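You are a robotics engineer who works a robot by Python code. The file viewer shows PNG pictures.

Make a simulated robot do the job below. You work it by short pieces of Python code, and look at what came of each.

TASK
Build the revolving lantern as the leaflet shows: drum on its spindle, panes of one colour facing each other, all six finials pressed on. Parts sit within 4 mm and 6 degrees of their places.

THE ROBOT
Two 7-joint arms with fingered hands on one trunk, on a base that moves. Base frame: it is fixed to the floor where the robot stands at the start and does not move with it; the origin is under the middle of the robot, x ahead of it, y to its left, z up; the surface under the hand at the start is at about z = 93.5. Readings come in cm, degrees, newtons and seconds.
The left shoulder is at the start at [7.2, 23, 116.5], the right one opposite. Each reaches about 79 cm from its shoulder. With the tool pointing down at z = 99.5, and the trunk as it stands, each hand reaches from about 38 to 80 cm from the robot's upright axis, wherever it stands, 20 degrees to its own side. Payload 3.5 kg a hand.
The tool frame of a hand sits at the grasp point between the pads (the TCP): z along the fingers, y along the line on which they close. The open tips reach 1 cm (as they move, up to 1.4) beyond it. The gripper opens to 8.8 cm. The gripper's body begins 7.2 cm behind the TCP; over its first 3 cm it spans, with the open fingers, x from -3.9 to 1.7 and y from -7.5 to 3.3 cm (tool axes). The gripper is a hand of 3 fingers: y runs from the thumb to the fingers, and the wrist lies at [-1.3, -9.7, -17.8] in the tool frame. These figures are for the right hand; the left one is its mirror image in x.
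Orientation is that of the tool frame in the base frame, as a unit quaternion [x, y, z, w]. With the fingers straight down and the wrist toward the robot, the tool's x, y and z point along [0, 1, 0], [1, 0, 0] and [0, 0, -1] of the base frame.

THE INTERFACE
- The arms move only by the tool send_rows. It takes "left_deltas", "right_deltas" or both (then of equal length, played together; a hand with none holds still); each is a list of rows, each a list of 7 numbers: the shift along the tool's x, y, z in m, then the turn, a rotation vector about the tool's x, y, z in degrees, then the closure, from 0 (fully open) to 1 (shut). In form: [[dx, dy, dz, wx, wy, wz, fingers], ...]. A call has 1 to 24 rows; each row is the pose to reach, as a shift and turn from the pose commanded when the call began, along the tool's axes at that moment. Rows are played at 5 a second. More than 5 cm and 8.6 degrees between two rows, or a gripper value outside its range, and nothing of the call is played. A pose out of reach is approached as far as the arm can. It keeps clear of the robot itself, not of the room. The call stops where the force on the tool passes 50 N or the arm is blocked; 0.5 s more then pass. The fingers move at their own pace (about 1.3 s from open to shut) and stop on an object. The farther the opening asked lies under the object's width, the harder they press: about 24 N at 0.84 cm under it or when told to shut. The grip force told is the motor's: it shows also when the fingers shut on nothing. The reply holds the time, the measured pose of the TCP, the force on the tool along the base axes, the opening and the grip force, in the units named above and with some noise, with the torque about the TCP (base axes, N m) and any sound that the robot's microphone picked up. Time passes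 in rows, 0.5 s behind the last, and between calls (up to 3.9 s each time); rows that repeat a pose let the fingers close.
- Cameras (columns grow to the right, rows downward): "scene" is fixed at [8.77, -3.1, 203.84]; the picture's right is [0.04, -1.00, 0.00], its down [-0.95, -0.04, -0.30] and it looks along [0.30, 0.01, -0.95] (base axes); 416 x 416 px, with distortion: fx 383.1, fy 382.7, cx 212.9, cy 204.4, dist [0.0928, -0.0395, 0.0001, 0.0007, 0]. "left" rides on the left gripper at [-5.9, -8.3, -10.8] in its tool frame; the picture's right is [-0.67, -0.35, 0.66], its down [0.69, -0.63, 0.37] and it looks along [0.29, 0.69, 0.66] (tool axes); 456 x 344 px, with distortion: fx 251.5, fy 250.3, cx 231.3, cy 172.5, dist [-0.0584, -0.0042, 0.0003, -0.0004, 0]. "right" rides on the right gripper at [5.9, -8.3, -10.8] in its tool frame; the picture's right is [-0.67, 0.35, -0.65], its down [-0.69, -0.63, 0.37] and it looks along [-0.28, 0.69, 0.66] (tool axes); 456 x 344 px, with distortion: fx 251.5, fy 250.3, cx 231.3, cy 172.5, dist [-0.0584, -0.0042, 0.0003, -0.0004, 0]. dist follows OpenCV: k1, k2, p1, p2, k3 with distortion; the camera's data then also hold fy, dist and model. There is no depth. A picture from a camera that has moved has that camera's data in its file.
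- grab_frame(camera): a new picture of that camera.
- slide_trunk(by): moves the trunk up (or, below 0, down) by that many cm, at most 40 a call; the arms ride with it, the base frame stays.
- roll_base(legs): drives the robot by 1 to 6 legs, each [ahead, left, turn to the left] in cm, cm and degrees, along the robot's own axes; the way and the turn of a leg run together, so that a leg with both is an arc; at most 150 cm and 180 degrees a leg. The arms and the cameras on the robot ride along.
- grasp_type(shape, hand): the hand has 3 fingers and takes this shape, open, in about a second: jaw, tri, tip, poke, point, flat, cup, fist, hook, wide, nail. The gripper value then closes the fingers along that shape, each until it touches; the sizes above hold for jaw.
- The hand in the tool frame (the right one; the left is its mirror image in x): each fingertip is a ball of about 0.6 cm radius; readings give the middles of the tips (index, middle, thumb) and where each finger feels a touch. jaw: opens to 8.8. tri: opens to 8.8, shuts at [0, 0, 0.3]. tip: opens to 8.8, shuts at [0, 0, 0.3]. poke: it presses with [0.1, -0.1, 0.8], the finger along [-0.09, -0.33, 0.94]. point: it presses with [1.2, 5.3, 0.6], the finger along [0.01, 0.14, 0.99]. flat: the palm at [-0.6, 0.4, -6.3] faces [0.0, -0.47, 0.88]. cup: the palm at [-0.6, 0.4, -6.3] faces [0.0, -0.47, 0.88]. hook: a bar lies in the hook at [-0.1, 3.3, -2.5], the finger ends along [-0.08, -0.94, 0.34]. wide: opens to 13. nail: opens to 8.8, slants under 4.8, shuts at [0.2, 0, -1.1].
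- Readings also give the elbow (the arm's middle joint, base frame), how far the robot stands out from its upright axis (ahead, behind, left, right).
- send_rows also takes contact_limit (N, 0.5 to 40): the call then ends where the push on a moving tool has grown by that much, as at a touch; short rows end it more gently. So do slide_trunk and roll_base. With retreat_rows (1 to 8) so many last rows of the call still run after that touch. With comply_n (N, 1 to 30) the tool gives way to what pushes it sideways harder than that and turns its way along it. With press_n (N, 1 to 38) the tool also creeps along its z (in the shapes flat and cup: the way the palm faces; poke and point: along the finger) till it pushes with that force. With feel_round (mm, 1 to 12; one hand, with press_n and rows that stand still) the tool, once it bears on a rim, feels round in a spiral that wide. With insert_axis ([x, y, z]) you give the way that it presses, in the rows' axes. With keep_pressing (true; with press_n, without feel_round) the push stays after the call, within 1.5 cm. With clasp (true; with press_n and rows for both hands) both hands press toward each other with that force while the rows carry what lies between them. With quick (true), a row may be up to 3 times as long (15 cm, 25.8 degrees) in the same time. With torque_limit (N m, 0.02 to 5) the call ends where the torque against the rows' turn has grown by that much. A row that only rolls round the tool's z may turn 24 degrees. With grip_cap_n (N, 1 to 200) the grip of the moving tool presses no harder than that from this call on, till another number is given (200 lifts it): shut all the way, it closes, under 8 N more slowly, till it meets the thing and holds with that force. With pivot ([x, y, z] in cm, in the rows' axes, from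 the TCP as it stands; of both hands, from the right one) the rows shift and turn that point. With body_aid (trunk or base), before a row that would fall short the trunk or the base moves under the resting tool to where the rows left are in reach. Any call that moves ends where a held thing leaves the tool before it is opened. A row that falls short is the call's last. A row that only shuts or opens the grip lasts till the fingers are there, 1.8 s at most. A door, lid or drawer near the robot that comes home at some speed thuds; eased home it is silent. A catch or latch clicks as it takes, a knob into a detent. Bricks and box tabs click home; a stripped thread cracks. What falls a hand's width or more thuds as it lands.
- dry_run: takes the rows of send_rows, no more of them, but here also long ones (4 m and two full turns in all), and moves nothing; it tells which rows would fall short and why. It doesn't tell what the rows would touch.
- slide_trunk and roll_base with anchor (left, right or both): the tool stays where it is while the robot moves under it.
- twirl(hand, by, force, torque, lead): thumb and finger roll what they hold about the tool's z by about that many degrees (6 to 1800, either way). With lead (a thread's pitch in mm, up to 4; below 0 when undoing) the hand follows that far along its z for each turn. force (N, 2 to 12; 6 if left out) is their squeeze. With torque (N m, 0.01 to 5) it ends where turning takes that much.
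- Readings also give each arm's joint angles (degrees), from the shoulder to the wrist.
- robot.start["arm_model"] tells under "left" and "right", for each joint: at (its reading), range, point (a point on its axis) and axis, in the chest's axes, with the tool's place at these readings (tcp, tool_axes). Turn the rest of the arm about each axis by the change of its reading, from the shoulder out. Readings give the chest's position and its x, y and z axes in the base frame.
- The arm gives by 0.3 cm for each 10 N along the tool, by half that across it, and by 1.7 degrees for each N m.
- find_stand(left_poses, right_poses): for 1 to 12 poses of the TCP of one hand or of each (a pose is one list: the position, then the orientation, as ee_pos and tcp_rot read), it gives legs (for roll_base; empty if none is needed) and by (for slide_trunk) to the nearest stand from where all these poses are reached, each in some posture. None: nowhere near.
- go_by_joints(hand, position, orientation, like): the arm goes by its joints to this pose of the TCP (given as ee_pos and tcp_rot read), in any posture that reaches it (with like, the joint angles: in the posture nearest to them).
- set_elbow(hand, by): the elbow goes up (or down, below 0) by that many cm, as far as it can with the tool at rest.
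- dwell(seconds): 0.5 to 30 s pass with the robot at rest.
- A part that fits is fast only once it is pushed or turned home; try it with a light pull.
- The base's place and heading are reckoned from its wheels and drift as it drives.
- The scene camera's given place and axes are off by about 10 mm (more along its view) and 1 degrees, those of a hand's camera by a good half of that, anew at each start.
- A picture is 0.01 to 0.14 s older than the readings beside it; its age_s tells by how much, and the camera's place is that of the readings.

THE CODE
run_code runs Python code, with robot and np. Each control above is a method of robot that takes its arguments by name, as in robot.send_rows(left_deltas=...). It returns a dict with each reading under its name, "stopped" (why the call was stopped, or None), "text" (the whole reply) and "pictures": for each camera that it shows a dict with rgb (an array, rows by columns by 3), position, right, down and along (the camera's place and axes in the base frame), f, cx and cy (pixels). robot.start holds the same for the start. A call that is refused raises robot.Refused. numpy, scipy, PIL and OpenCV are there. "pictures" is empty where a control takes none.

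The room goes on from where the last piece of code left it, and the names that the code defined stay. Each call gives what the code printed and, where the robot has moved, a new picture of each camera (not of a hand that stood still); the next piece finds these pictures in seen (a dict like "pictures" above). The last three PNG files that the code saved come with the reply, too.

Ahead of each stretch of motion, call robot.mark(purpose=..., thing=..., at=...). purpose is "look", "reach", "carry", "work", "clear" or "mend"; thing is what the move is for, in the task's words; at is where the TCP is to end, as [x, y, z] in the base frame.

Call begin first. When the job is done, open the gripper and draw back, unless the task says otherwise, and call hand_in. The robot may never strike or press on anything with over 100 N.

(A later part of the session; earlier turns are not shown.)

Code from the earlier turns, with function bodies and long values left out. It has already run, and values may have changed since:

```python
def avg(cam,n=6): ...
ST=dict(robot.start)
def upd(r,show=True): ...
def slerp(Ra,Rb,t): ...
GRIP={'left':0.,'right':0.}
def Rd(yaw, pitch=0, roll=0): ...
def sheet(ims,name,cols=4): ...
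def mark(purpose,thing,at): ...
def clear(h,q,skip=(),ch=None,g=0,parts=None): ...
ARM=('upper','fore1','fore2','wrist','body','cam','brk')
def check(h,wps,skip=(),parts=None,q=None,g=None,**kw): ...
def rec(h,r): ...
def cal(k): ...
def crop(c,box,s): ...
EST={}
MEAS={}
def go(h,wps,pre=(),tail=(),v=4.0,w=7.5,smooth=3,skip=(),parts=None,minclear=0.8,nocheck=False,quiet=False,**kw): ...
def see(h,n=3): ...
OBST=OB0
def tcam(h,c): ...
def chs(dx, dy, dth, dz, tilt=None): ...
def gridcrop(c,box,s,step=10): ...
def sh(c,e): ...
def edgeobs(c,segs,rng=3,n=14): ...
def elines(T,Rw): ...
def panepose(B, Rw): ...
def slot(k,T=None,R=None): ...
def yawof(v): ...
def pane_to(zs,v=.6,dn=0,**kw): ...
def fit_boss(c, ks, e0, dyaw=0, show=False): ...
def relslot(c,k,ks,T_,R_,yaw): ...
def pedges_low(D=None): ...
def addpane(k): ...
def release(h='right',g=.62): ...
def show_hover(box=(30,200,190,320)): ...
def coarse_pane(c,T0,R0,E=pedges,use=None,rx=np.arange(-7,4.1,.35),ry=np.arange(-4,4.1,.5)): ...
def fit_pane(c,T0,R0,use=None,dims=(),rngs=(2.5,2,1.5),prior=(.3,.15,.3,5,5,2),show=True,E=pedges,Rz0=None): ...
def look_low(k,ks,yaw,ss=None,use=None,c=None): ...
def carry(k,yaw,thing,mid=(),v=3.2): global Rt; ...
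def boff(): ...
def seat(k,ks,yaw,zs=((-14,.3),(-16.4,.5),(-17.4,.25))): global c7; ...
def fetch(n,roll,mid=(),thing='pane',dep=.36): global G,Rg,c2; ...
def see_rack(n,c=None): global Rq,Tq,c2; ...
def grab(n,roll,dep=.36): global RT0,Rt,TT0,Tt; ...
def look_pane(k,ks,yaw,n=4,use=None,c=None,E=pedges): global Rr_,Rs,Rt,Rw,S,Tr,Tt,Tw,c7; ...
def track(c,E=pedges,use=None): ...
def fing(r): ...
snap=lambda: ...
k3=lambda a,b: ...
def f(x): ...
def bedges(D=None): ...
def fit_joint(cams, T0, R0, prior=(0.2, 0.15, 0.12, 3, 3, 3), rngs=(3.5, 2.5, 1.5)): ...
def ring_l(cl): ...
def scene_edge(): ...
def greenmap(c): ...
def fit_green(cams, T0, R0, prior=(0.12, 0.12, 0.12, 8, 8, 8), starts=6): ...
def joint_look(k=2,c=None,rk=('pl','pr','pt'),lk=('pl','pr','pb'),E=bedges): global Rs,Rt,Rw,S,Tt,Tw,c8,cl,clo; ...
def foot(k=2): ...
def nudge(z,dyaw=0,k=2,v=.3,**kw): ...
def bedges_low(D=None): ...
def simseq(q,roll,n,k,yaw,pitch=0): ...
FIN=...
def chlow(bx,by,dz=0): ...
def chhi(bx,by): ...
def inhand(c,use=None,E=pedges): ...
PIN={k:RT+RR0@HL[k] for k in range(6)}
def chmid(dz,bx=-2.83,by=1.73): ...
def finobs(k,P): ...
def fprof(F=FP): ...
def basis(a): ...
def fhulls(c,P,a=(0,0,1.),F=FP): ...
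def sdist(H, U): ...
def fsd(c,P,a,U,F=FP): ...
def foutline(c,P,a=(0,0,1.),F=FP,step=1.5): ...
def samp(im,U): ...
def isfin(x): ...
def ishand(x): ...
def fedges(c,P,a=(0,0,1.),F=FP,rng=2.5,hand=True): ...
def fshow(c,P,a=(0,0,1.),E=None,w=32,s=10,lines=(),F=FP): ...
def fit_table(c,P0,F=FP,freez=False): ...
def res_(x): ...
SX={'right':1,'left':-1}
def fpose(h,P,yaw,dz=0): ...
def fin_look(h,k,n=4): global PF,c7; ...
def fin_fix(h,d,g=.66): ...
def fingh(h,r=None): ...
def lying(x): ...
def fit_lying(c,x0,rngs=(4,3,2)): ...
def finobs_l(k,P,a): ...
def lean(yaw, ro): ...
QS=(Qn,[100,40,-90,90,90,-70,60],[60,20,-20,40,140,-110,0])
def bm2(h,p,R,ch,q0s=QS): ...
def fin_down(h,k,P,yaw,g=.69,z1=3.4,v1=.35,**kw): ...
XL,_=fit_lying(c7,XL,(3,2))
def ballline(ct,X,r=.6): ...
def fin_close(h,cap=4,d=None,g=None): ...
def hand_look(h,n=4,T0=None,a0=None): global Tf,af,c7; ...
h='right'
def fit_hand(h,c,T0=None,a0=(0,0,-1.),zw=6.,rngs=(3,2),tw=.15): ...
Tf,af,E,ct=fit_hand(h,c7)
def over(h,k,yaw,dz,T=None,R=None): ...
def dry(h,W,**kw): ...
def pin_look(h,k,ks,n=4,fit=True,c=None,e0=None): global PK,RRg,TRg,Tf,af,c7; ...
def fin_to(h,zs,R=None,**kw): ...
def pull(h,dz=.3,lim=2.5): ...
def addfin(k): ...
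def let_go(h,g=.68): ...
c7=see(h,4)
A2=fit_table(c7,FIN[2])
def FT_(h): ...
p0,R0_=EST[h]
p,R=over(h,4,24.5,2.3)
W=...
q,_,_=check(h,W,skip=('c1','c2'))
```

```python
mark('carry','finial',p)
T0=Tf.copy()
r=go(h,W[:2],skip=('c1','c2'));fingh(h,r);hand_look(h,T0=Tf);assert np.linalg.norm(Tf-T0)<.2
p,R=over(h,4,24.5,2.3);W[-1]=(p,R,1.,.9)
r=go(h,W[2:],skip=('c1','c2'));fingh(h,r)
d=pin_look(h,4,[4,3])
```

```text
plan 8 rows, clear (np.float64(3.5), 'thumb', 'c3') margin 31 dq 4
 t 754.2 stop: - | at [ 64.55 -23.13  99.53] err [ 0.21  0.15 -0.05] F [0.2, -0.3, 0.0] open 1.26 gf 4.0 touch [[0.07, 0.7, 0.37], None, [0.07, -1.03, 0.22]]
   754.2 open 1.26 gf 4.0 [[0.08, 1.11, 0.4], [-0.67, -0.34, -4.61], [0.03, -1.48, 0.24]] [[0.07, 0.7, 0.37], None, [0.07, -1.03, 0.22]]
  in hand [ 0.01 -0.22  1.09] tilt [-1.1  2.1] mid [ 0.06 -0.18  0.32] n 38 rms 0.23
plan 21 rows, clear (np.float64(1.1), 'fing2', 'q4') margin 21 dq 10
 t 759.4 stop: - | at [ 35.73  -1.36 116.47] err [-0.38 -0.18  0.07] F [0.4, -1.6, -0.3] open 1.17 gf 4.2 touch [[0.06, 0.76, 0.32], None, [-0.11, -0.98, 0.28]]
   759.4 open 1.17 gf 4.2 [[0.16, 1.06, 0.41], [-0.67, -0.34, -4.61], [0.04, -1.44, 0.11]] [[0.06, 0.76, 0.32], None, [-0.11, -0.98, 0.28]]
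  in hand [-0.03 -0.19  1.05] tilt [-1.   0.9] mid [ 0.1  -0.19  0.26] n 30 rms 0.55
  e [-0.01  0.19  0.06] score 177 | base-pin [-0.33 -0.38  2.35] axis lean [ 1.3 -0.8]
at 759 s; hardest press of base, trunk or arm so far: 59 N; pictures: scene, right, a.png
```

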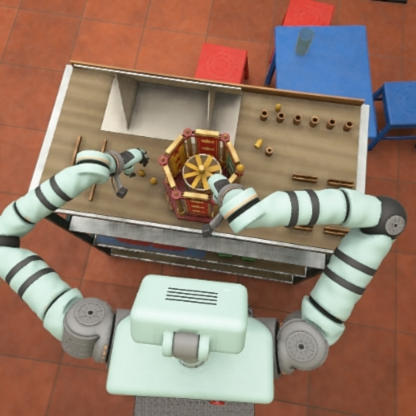

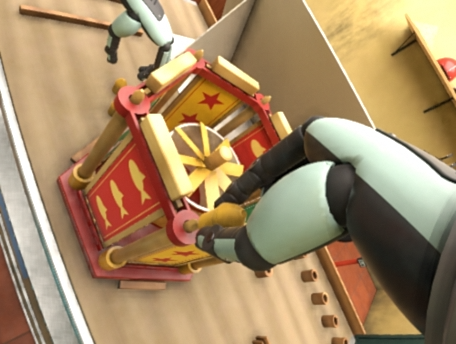

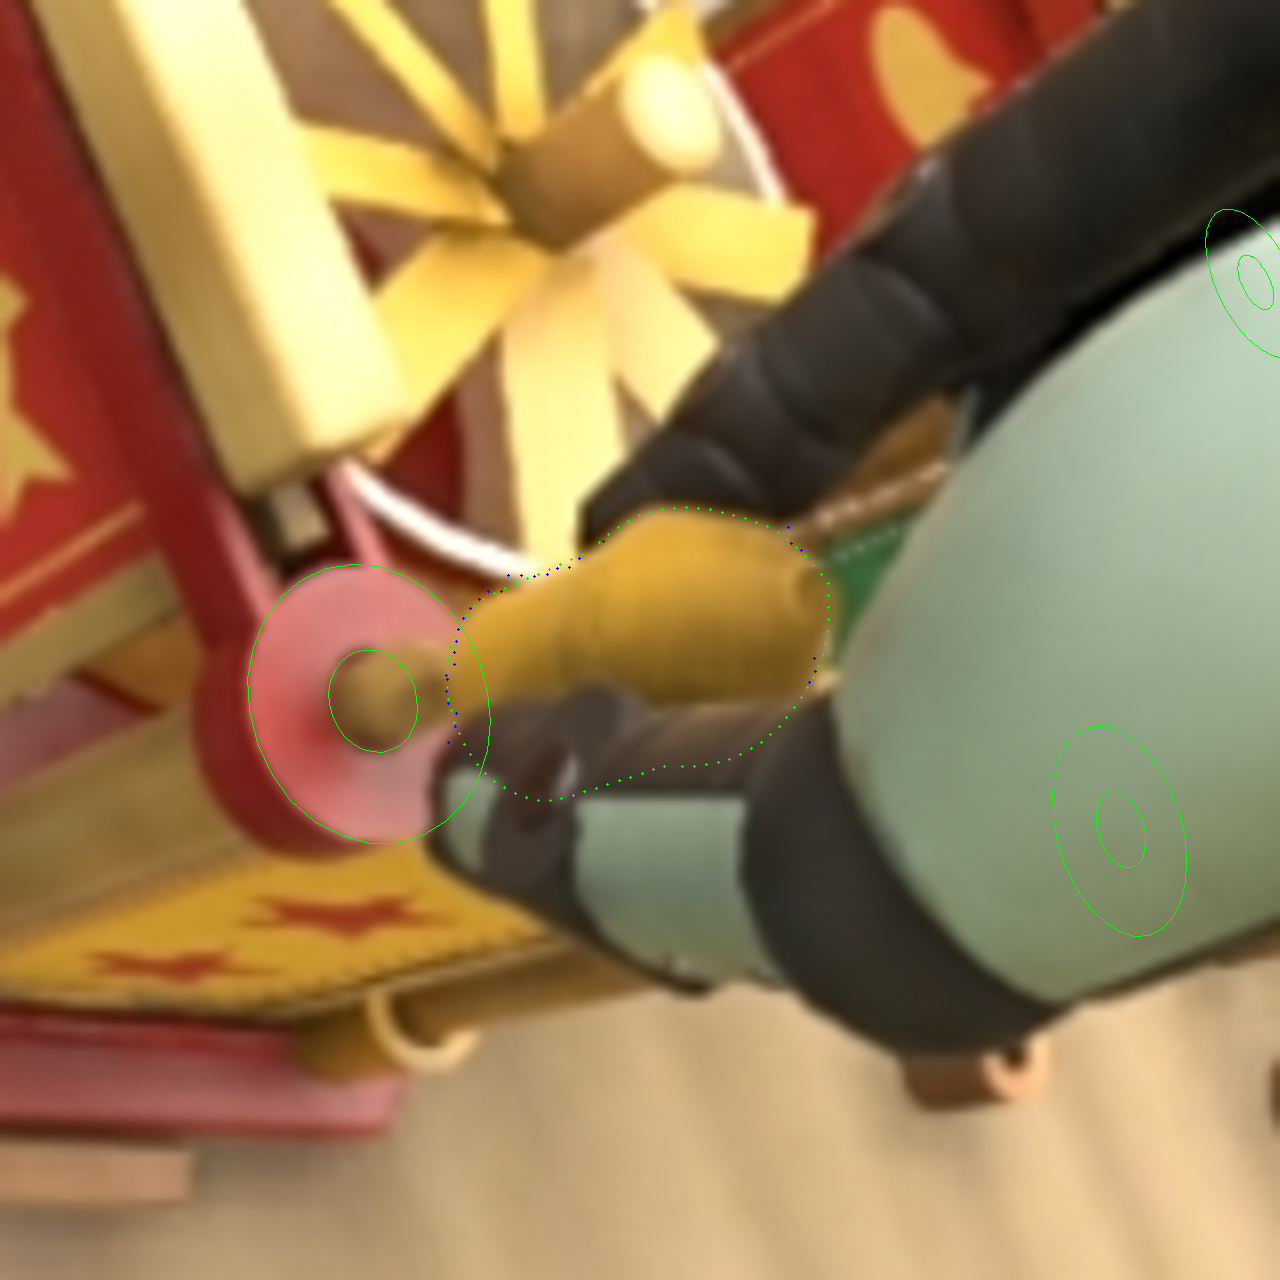

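```python
mark('carry','finial',PK+[0,0,2.7])
r=fin_to(h,[(1.7,.3)],contact_limit=2.5,smooth=2);fingh(h,r)
d=pin_look(h,4,[4,3])
```

```text
t 760.5 stop: - | at [ 36.25  -0.98 115.66] err [ 0.19  0.   -0.15] F [-0.1, -0.3, 0.0] open 1.17 gf 4.1 touch [[-0.05, 0.75, 0.28], None, [-0.06, -0.95, 0.2]]
   760.5 open 1.17 gf 4.1 [[0.16, 1.06, 0.41], [-0.67, -0.34, -4.61], [0.04, -1.44, 0.11]] [[-0.05, 0.75, 0.28], None, [-0.06, -0.95, 0.2]]
  in hand [-0.03 -0.2   1.05] tilt [-0.7  1.2] mid [ 0.1  -0.19  0.26] n 34 rms 0.51
  e [ 0.19  0.16 -0.09] score 166 | base-pin [-0.01  0.02  1.7 ] axis lean [ 1.4 -0.3]
at 761 s; hardest press of base, trunk or arm so far: 59 N; pictures: scene, right, a.png
```

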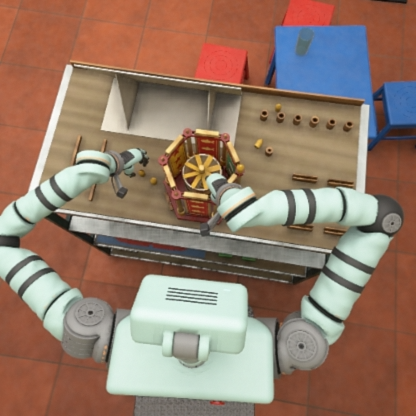

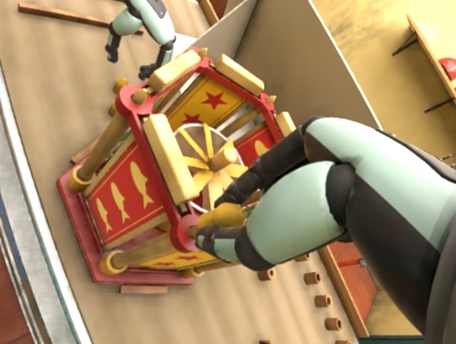

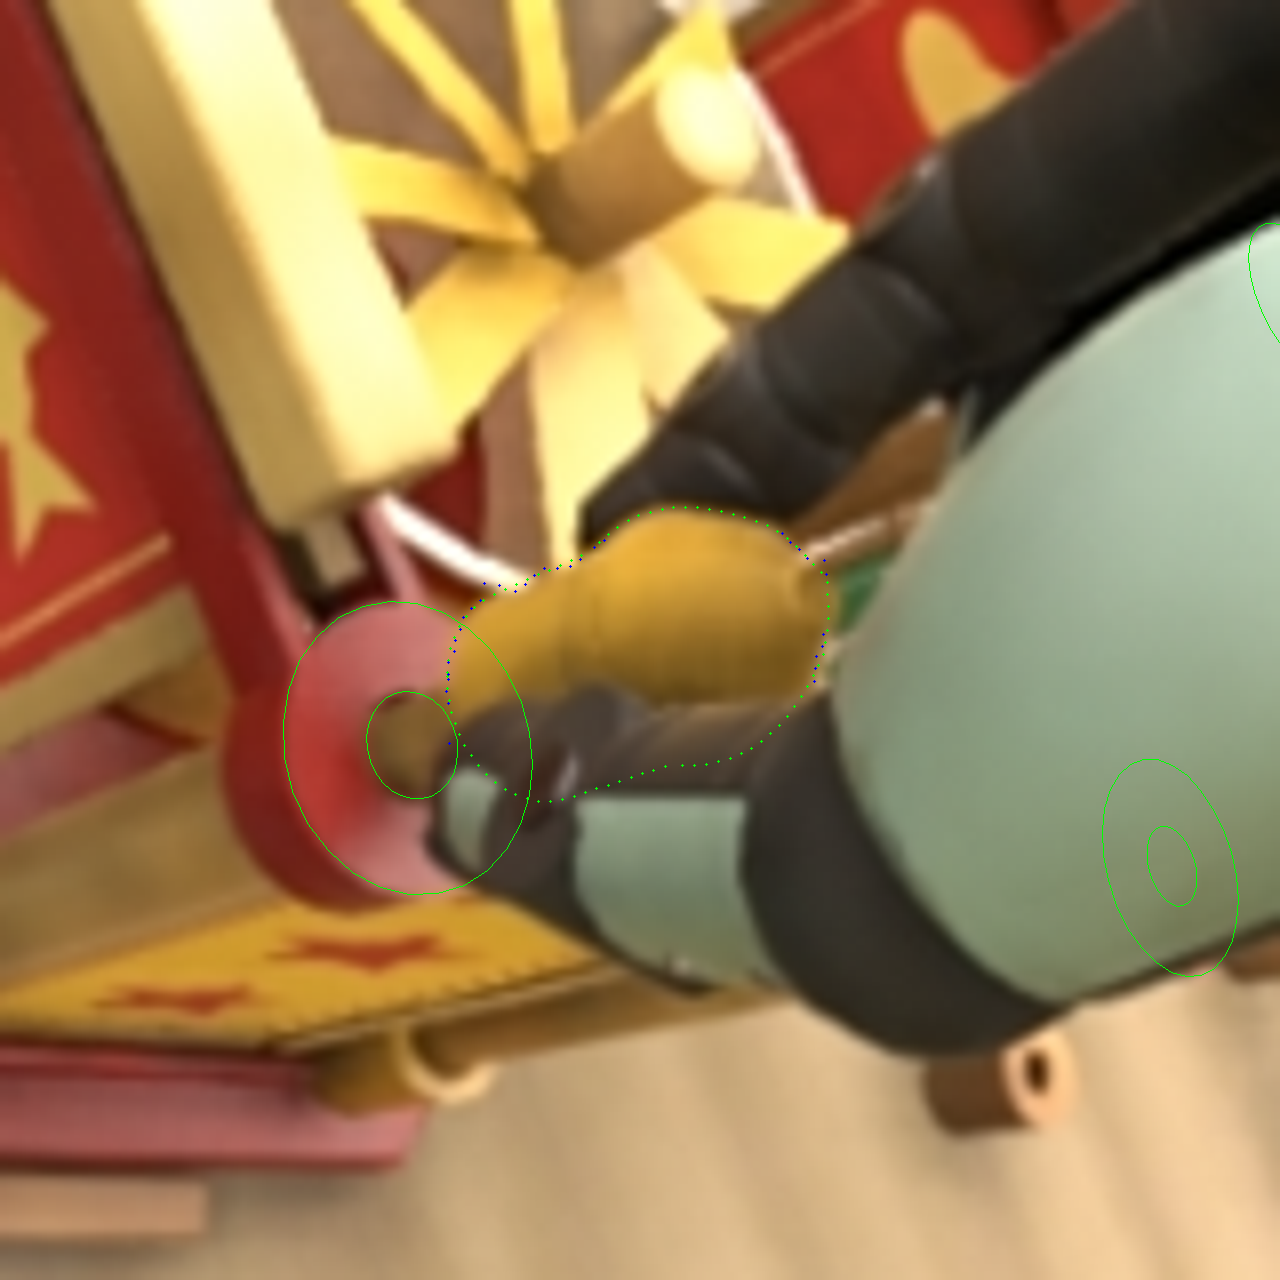

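```python
def press(h,lim=4,zs=((.5,.3),(-.25,.13))):
    mark('work','finial',PK+[0,0,1.05])
    r=fin_to(h,list(zs),contact_limit=lim,smooth=1,tail=(1.,1.));fingh(h,r);print('  mean',r.get(h+'_mean force'));return r
r=press(h)
d=pin_look(h,4,[4,3],fit=False)
```

```text
t 763.1 stop: - | at [ 36.26  -1.   113.84] err [0.   0.   0.12] F [-0.9, -0.2, 3.2] open 1.11 gf 4.1 touch [[-0.05, 0.66, 0.34], None, [-0.07, -1.02, 0.25]]
  | heard: snap
   763.1 open 1.11 gf 4.1 [[0.15, 1.05, 0.33], [-0.67, -0.34, -4.61], [0.05, -1.4, 0.26]] [[-0.05, 0.66, 0.34], None, [-0.07, -1.02, 0.25]]
  mean [-0.01, 0.21, 3.16]
  e [ 0.3   0.22 -0.31] score 115 | base-pin [-0.11 -0.06  0.1 ] axis lean [ 1.4 -0.4]
at 763 s; hardest press of base, trunk or arm so far: 59 N; pictures: scene, right, a.png
```

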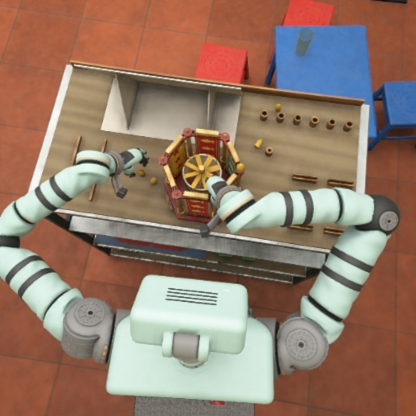

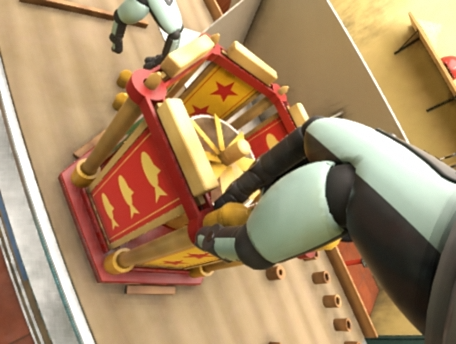

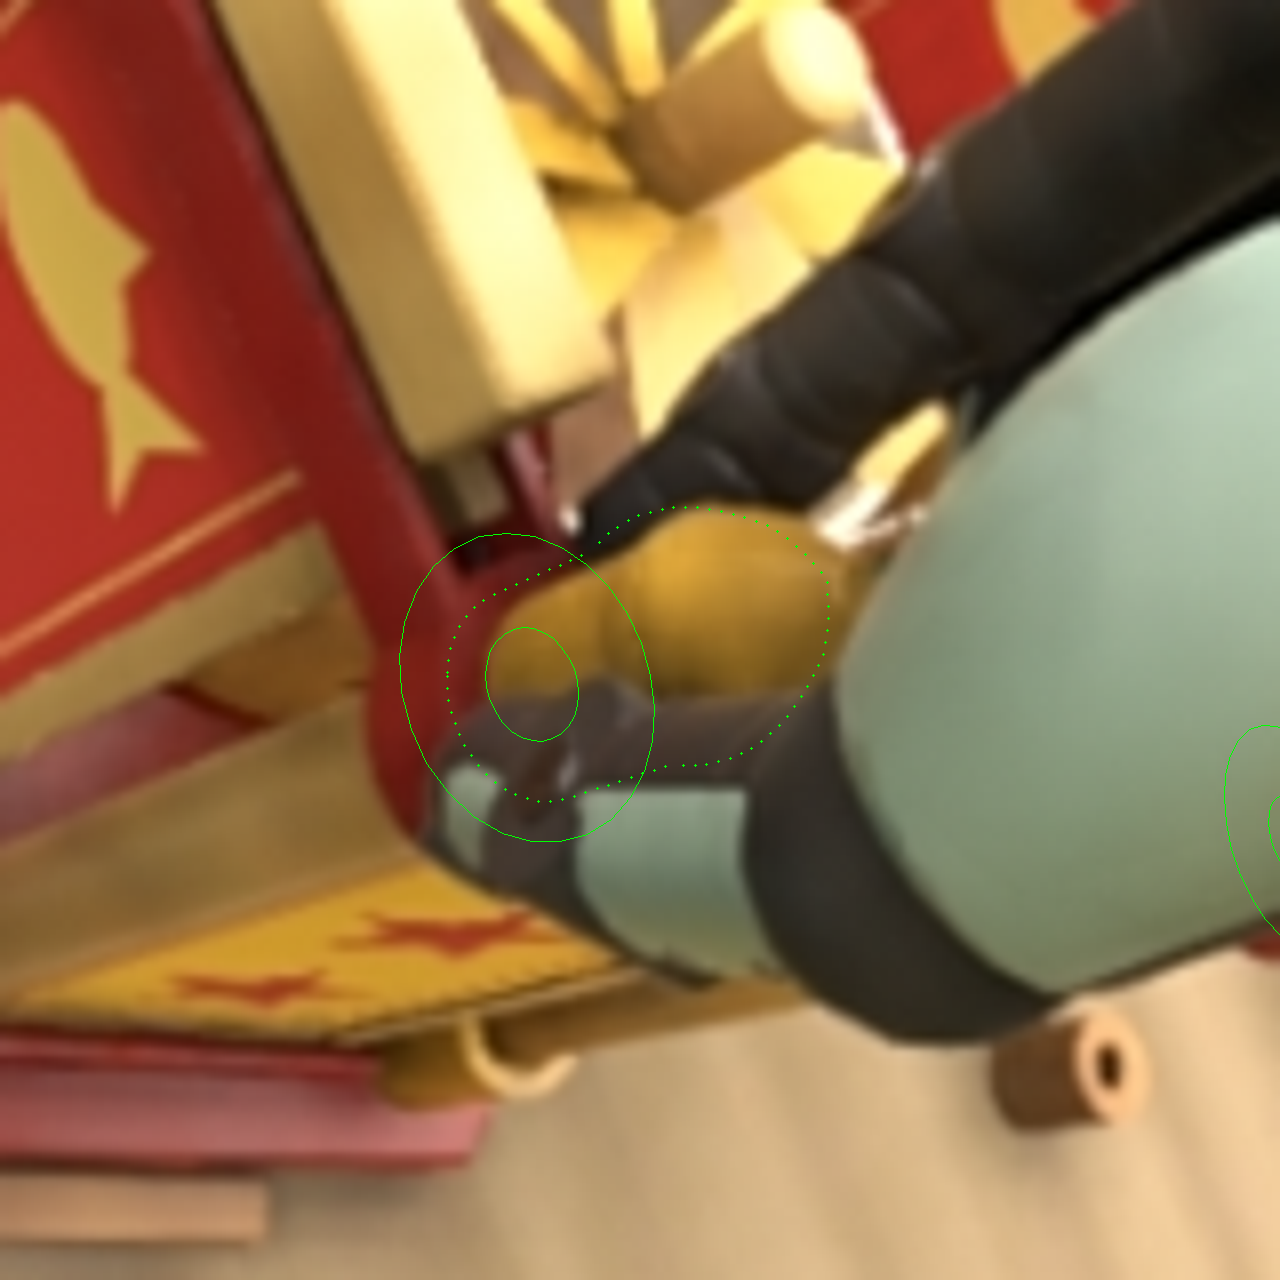

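```python
cA=c7
r=pull(h,.35)
c7=see(h,4);sheet([crop(cA,(150,160,270,280),8),crop(c7,(150,160,270,280),8)],'a.png',2)
```

```text
pull: rose [-0.05  0.05  0.12] stop - F [-0.2, 0.3, 0.2] mean [-0.09, 0.24, -0.66] []
   764.1 open 1.06 gf 4.4 [[0.15, 1.05, 0.33], [-0.67, -0.34, -4.61], [0.05, -1.4, 0.26]] [[0.03, 0.58, 0.35], None, [-0.11, -0.94, 0.34]]
at 764 s; hardest press of base, trunk or arm so far: 59 N; pictures: scene, a.png
```

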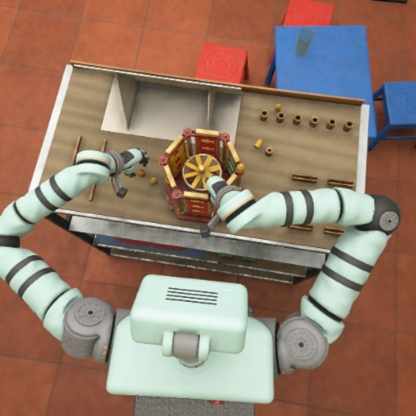

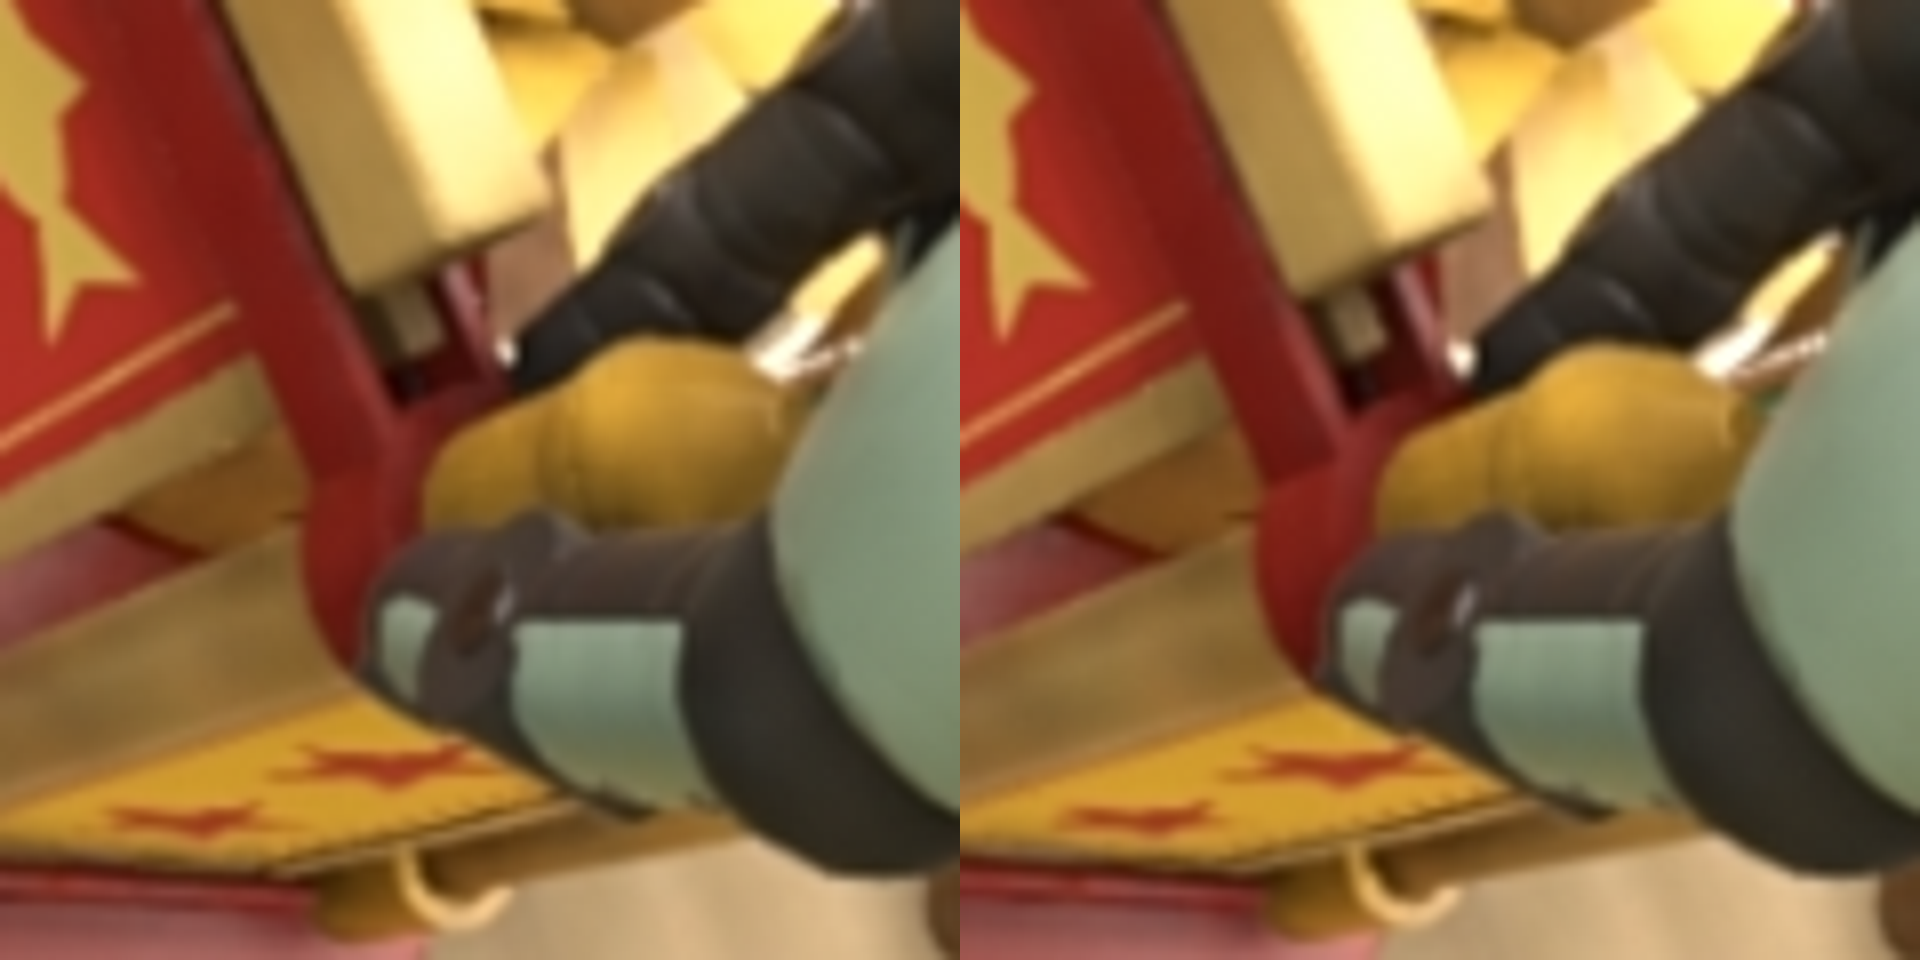

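```python
addfin(4)
cs=dict(cal('S'));cs['rgb']=avg('scene',6)['rgb'];gridcrop(cs,(240,90,340,170),14).save('a.png')
sl=ST['left_shape'];ST['left_shape']='tip'
QL_=(np.array(ST['left_joint angles']),[100,40,-90,90,90,-70,60])
def ev(h,p,R,ch,skip=(),g=.7,qs=None):
    m,q=bm2(h,p,R,ch,qs or (QS if h=='right' else QL_))
    if q is None: return None
    c_=clear(h,q,tuple(skip)+('edge',),ch,g);return m,float(c_[0]),c_[1],c_[2]
PL,AL=lying(XL);finobs_l(0,PL,AL)
for dx,dy,dth in((0,0,0),(0,0,12),(0,0,20),(0,-5,15)):
    ch=chs(dx,dy,dth,0);print('---',dx,dy,dth)
    print(' f3',[(y,ev('right',*fpose('right',FIN[3],y),ch,('f3',))) for y in(-25,30,40,50,60,70)])
    print(' f0',[(ro,ev('right',PL+.9*AL-lean(56,ro)@[.1,0,.3],lean(56,ro),ch,('f0',))) for ro in(-20,-30,-40,-50)])
    print(' R pins',[(k,y,ro,bm2('right',PIN[k]+[0,0,1.5],lean(y,ro),ch)[0]) for k,y,ro in((0,-35.5,0),(1,24.5,0),(2,84.5,0),(3,54.5,50),(3,54.5,65),(0,54.5,50),(0,144.5,50),(1,24.5,50),(2,84.5,50))])
    print(' L pins',[(k,y,bm2('left',PIN[k]+[0,0,1.5],Rd(y),ch,QL_)[0]) for k,y in((0,-35.5),(1,24.5),(2,-95.5),(2,-85),(3,-35.5))],[(k,y,ev('left',*fpose('left',FIN[k],y),ch,('f4','f5'))) for k,y in((4,-20),(5,-35))])
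ST['left_shape']=sl
```

```text
--- 0 0 0
 f3 [(-25, None), (30, None), (40, None), (50, None), (60, None), (70, None)]
 f0 [(-20, (42, 0.2, 'thumb2', 'hs')), (-30, (15, 0.1, 'thumb2', 'hs')), (-40, None), (-50, None)]
 R pins [(0, -35.5, 0, 35), (1, 24.5, 0, 53), (2, 84.5, 0, 41), (3, 54.5, 50, 26), (3, 54.5, 65, 25), (0, 54.5, 50, 35), (0, 144.5, 50, 23), (1, 24.5, 50, 38), (2, 84.5, 50, 37)]
 L pins [(0, -35.5, 56), (1, 24.5, 45), (2, -95.5, 15), (2, -85, 22), (3, -35.5, 17)] [(4, -20, (22, 2.5, 'fing2', 'base')), (5, -35, (32, 6.3, 'fing', 'base'))]
--- 0 0 12
 f3 [(-25, (54, 0.0, 'thumb', 'c1')), (30, (44, -0.1, 'thumb2', 'c1')), (40, (35, 0.8, 'thumb2', 'c1')), (50, (13, 0.8, 'thumb2', 'c1')), (60, None), (70, None)]
 f0 [(-20, (45, 0.2, 'thumb2', 'hs')), (-30, (40, 0.3, 'thumb2', 'hs')), (-40, (37, -0.0, 'thumb', 'hs')), (-50, (6, 0.4, 'thumb2', 'hs'))]
 R pins [(0, -35.5, 0, 27), (1, 24.5, 0, 53), (2, 84.5, 0, 40), (3, 54.5, 50, 18), (3, 54.5, 65, 17), (0, 54.5, 50, 23), (0, 144.5, 50, 20), (1, 24.5, 50, 42), (2, 84.5, 50, 26)]
 L pins [(0, -35.5, 38), (1, 24.5, 45), (2, -95.5, 18), (2, -85, 25), (3, -35.5, 28)] [(4, -20, (34, 2.9, 'fing2', 'base')), (5, -35, (44, 6.1, 'fing', 's2'))]
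--- 0 0 20
 f3 [(-25, (67, 0.6, 'thumb2', 'c1')), (30, (57, 0.3, 'thumb2', 'c1')), (40, (51, 0.9, 'thumb2', 'c1')), (50, (42, 0.7, 'thumb', 'c1')), (60, (29, 1.3, 'thumb2', 'c1')), (70, None)]
 f0 [(-20, (42, 0.0, 'thumb2', 'hs')), (-30, (36, 0.3, 'thumb2', 'hs')), (-40, (30, 0.2, 'thumb2', 'hs')), (-50, (25, 0.4, 'thumb2', 'hs'))]
 R pins [(0, -35.5, 0, 24), (1, 24.5, 0, 44), (2, 84.5, 0, 39), (3, 54.5, 50, 12), (3, 54.5, 65, 11), (0, 54.5, 50, 16), (0, 144.5, 50, 17), (1, 24.5, 50, 39), (2, 84.5, 50, 18)]
 L pins [(0, -35.5, 26), (1, 24.5, 32), (2, -95.5, 21), (2, -85, 28), (3, -35.5, 35)] [(4, -20, (43, 2.4, 'fing2', 'base')), (5, -35, (54, 6.5, 'fing', 'base'))]
--- 0 -5 15
 f3 [(-25, (57, 0.4, 'thumb2', 'c1')), (30, (52, 0.1, 'thumb2', 'c1')), (40, (45, 0.2, 'thumb2', 'c1')), (50, (35, 0.9, 'thumb2', 'c1')), (60, (10, 1.0, 'thumb', 'c1')), (70, None)]
 f0 [(-20, (48, -0.1, 'thumb2', 'hs')), (-30, (42, -0.1, 'thumb2', 'hs')), (-40, (38, 0.4, 'thumb2', 'hs')), (-50, (35, 0.5, 'thumb2', 'hs'))]
 R pins [(0, -35.5, 0, 25), (1, 24.5, 0, 57), (2, 84.5, 0, 44), (3, 54.5, 50, 26), (3, 54.5, 65, 26), (0, 54.5, 50, 26), (0, 144.5, 50, 26), (1, 24.5, 50, 41), (2, 84.5, 50, 31)]
 L pins [(0, -35.5, 41), (1, 24.5, 48), (2, -95.5, 14), (2, -85, 21), (3, -35.5, 28)] [(4, -20, (37, 2.6, 'fing2', 'base')), (5, -35, (49, 6.2, 'fing', 'base'))]
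at 764 s; hardest press of base, trunk or arm so far: 59 N; pictures: a.png
```

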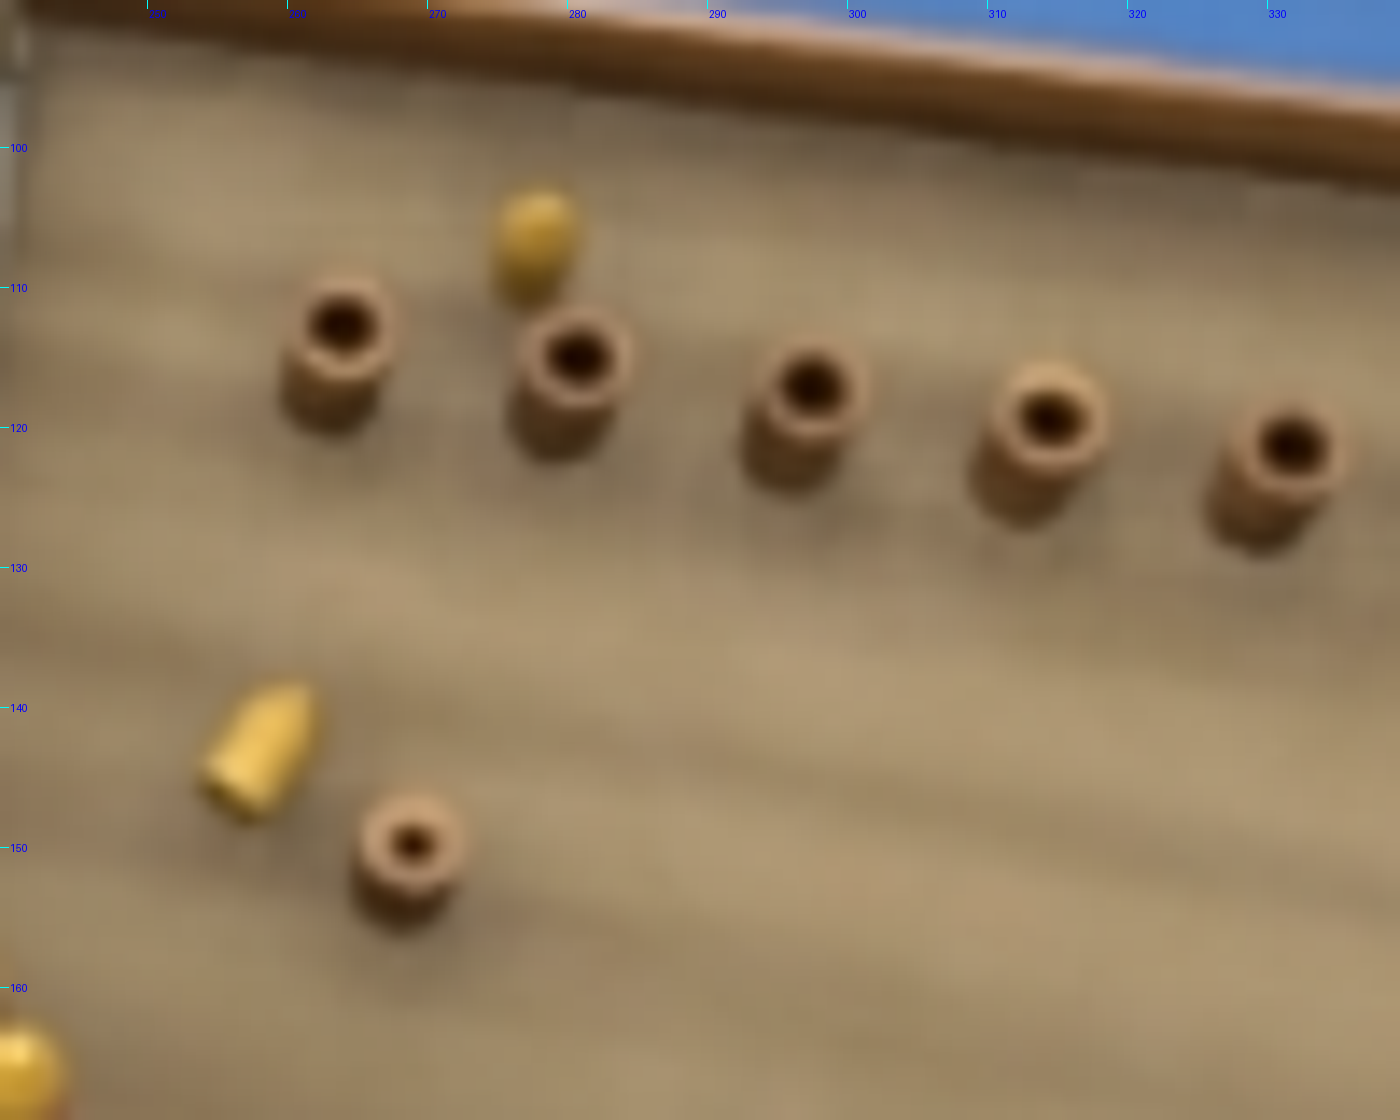

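```python
def let_go(h,g=.68,dz=-.25):
    p,R=EST[h];mark('clear','finial',p+[0,0,4]);u=R.T@[0,0,dz/100]
    r=upd(robot.send_rows(**{h+'_deltas':[[float(x) for x in np.r_[u,0,0,0,gg]] for gg in(1,g,g)]},grip_cap_n=12));GRIP[h]=g;MEAS[h]=rec(h,r);EST[h]=(.5*(p+[0,0,dz]+MEAS[h][0]),R);fingh(h,r);print([x for x in r['text'].split('\n') if 'heard' in x]);return r
r=let_go(h);ft=r[h+'_fingertips'];assert ft[0][1]-ft[2][1]>3.3
p0,R0_=EST[h];R=Rd(37);p=np.array([63.,-36.,102.5])
W=[(p0+[0,0,3.8],R0_,.68,1.5),(p0+[3,-8,5.5],R0_,.68),(p0+[12,-20,3],slerp(R0_,R,.5),.68),(p,R,.68)]
mark('reach','finial',p)
r=go(h,W,skip=('F4','q4','ring','p4','p3'))
h='left';mark('reach','finial',FIN[5]+[0,0,1.2])
r=upd(robot.grasp_type(shape='tip',hand='left'));GRIP[h]=0;fingh(h,r)
c7=see(h,4);A5=fit_table(c7,FIN[5]);A4=fit_table(c7,FIN[4]);print(A5[0],A5[2],A4[0],MEAS[h][0],EST[h][0]);fshow(c7,A5[0],E=A5[1],w=50).save('a.png')
```

```text
765.8 open 2.76 gf 0.0 [[-0.01, 2.06, 0.4], [-0.66, -0.31, -4.01], [0.03, -2.09, 0.32]] None
[]
plan 17 rows, clear (np.float64(2.7), 'fing2', 'F5') margin 21 dq 11
 t 769.8 stop: - | at [ 62.8  -36.34 102.42] err [-0.2  -0.34 -0.08] F [0.3, 0.2, 0.0] open 2.73 gf 0.0 touch None
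   770.7 open 8.17 gf 0.0 [[-0.07, 4.95, 0.21], [0.82, -0.28, -3.78], [0.14, -4.92, 0.08]] None
[48.67 21.81 94.45] 0.31656980682344765 [46.28 18.   94.45] [ 48.06  21.79 100.59] [ 47.89  21.9  100.72]
at 773 s; hardest press of base, trunk or arm so far: 59 N; pictures: scene, right, left, a.png
```

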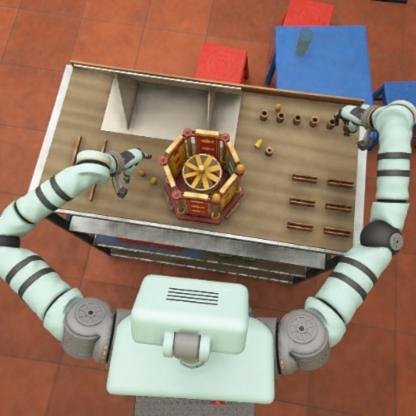

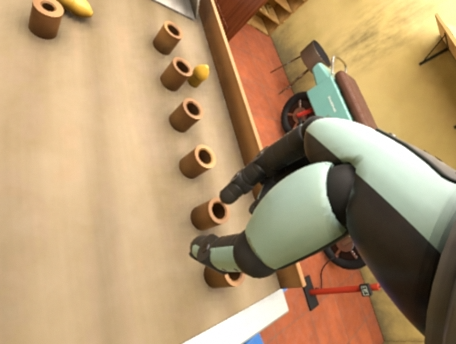

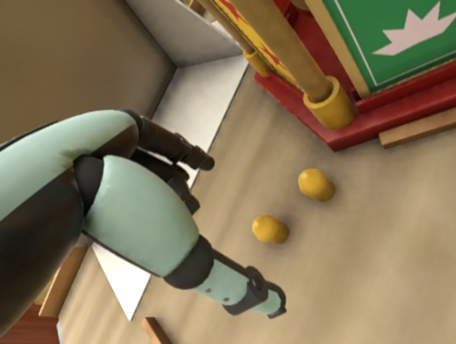

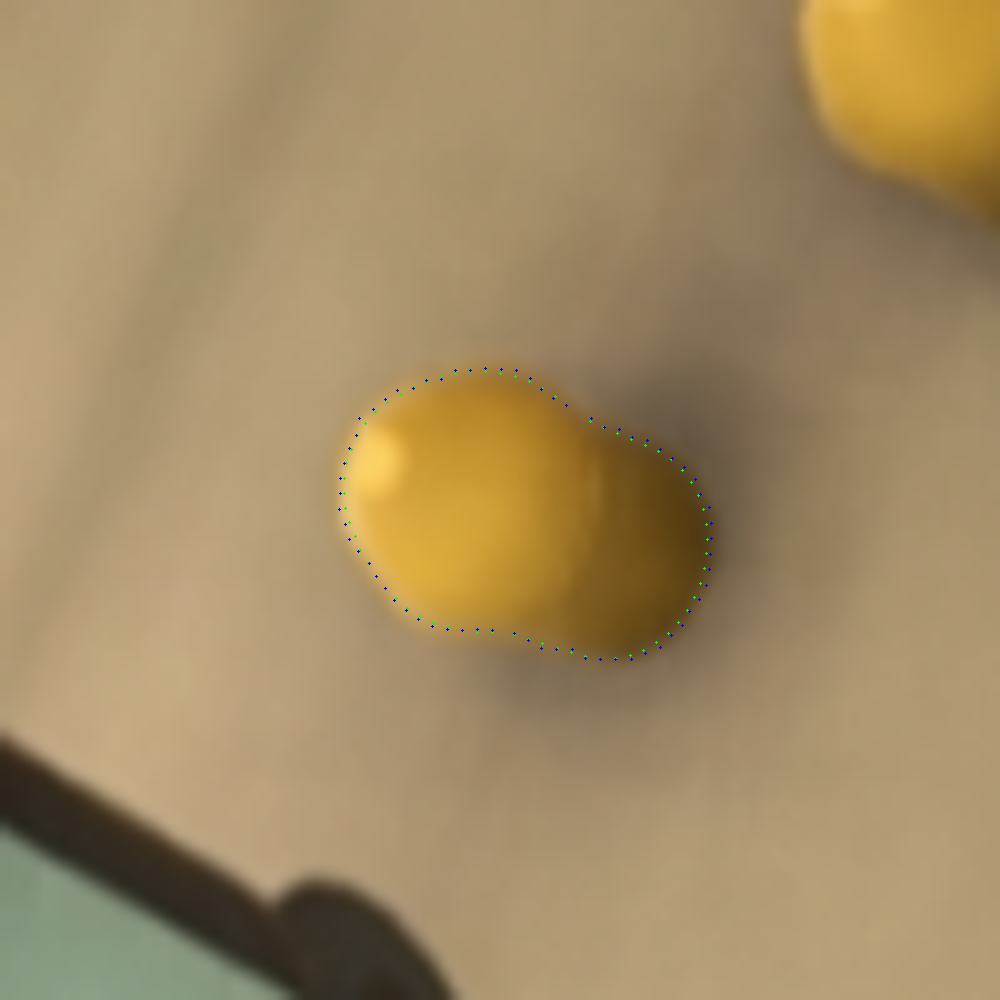

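```python
FIN[5]=A5[0];FIN[4]=A4[0];finobs(4,FIN[4]);finobs(5,FIN[5])
r=fin_down(h,5,A5[0]+[0,0,.2],-35,g=.68,v1=.4,contact_limit=3)
d=fin_look(h,5);print(fit_table(c7,PF,freez=True)[0]-PF)
ct=tcam(h,c7);p,R=MEAS[h];t=R.T@(PF-p);ft=ST[h+'_fingertips']
fshow(ct,t,R.T@[0,0,1.],w=45,s=14,lines=[ballline(ct,ft[0]),ballline(ct,ft[2])]).save('a.png')
```

```text
plan 11 rows, clear (np.float64(3.2), 'fing2', 'f4') margin 30 dq 1
 t 777.6 stop: - | at [48.82 21.79 95.57] err [ 0.01 -0.02 -0.23] F [0.1, 0.1, -0.2] open 2.67 gf 0.1 touch None
  finial [48.47 21.77 94.45] n 40 rms 0.33 in tool [-0.22 -0.28  1.12] off [-0.14 -0.16 -0.03] tilt [ 0.01 -0.  ] [[-0.02, 2.0, 0.43], [0.8, -0.24, -3.84], [0.05, -2.06, 0.27]]
[ 0.01 -0.   -0.01]
at 778 s; hardest press of base, trunk or arm so far: 59 N; pictures: scene, left, a.png
```

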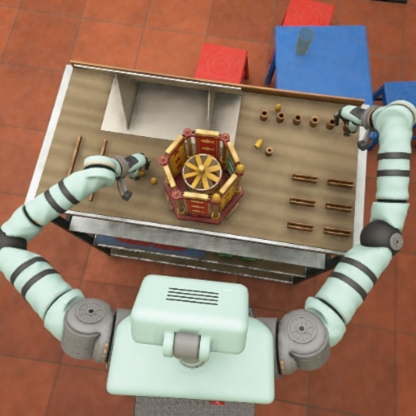

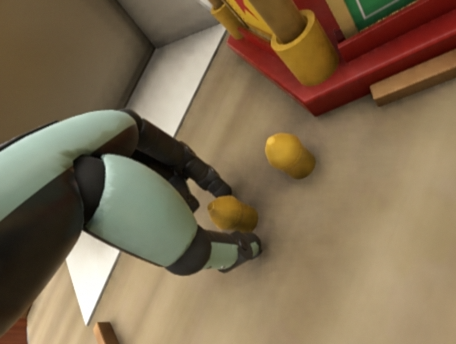

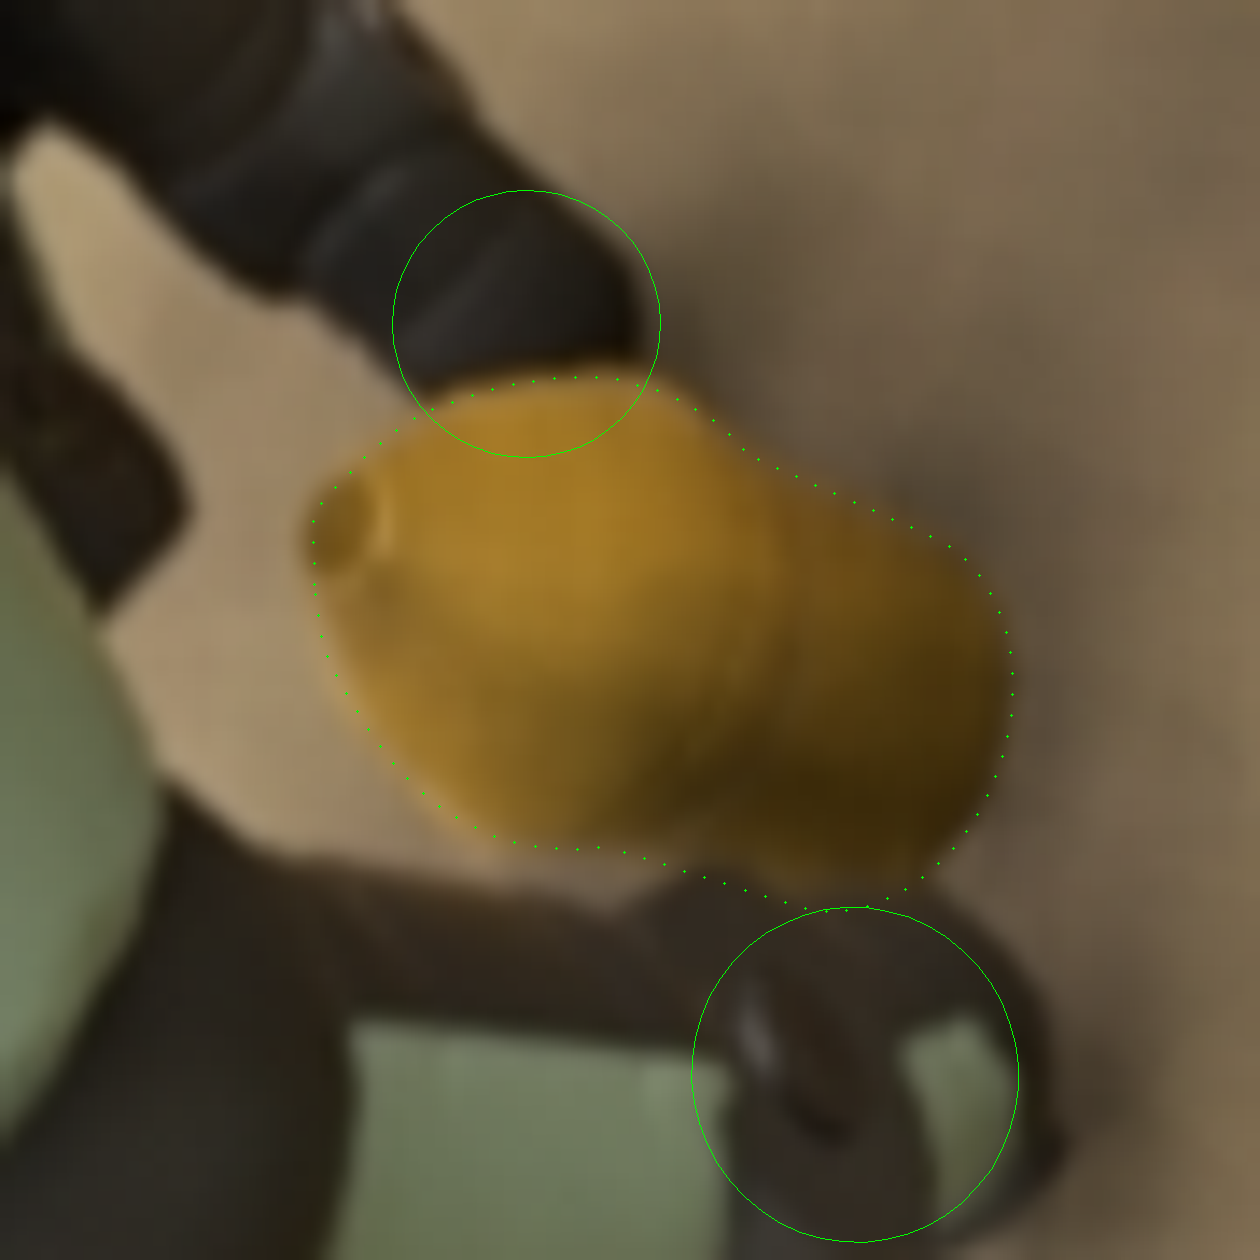

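```python
r=fin_fix(h,np.array([-.18,-.14,0]),g=.68)
d=fin_look(h,5);print(fit_table(c7,PF,freez=True)[0]-PF)
```

```text
t 778.2 stop: - | at [48.6  21.74 95.66] err [-0.    0.02  0.09] F [-0.1, -0.2, 0.3] open 2.67 gf 0.1 touch None
  finial [48.72 21.76 94.45] n 38 rms 0.47 in tool [0.09 0.08 1.21] off [0.17 0.2  0.06] tilt [ 0. -0.] [[-0.02, 2.0, 0.43], [0.8, -0.24, -3.84], [0.05, -2.06, 0.27]]
[-0.08  0.01  0.06]
at 778 s; hardest press of base, trunk or arm so far: 59 N; pictures: scene, left, a.png
```

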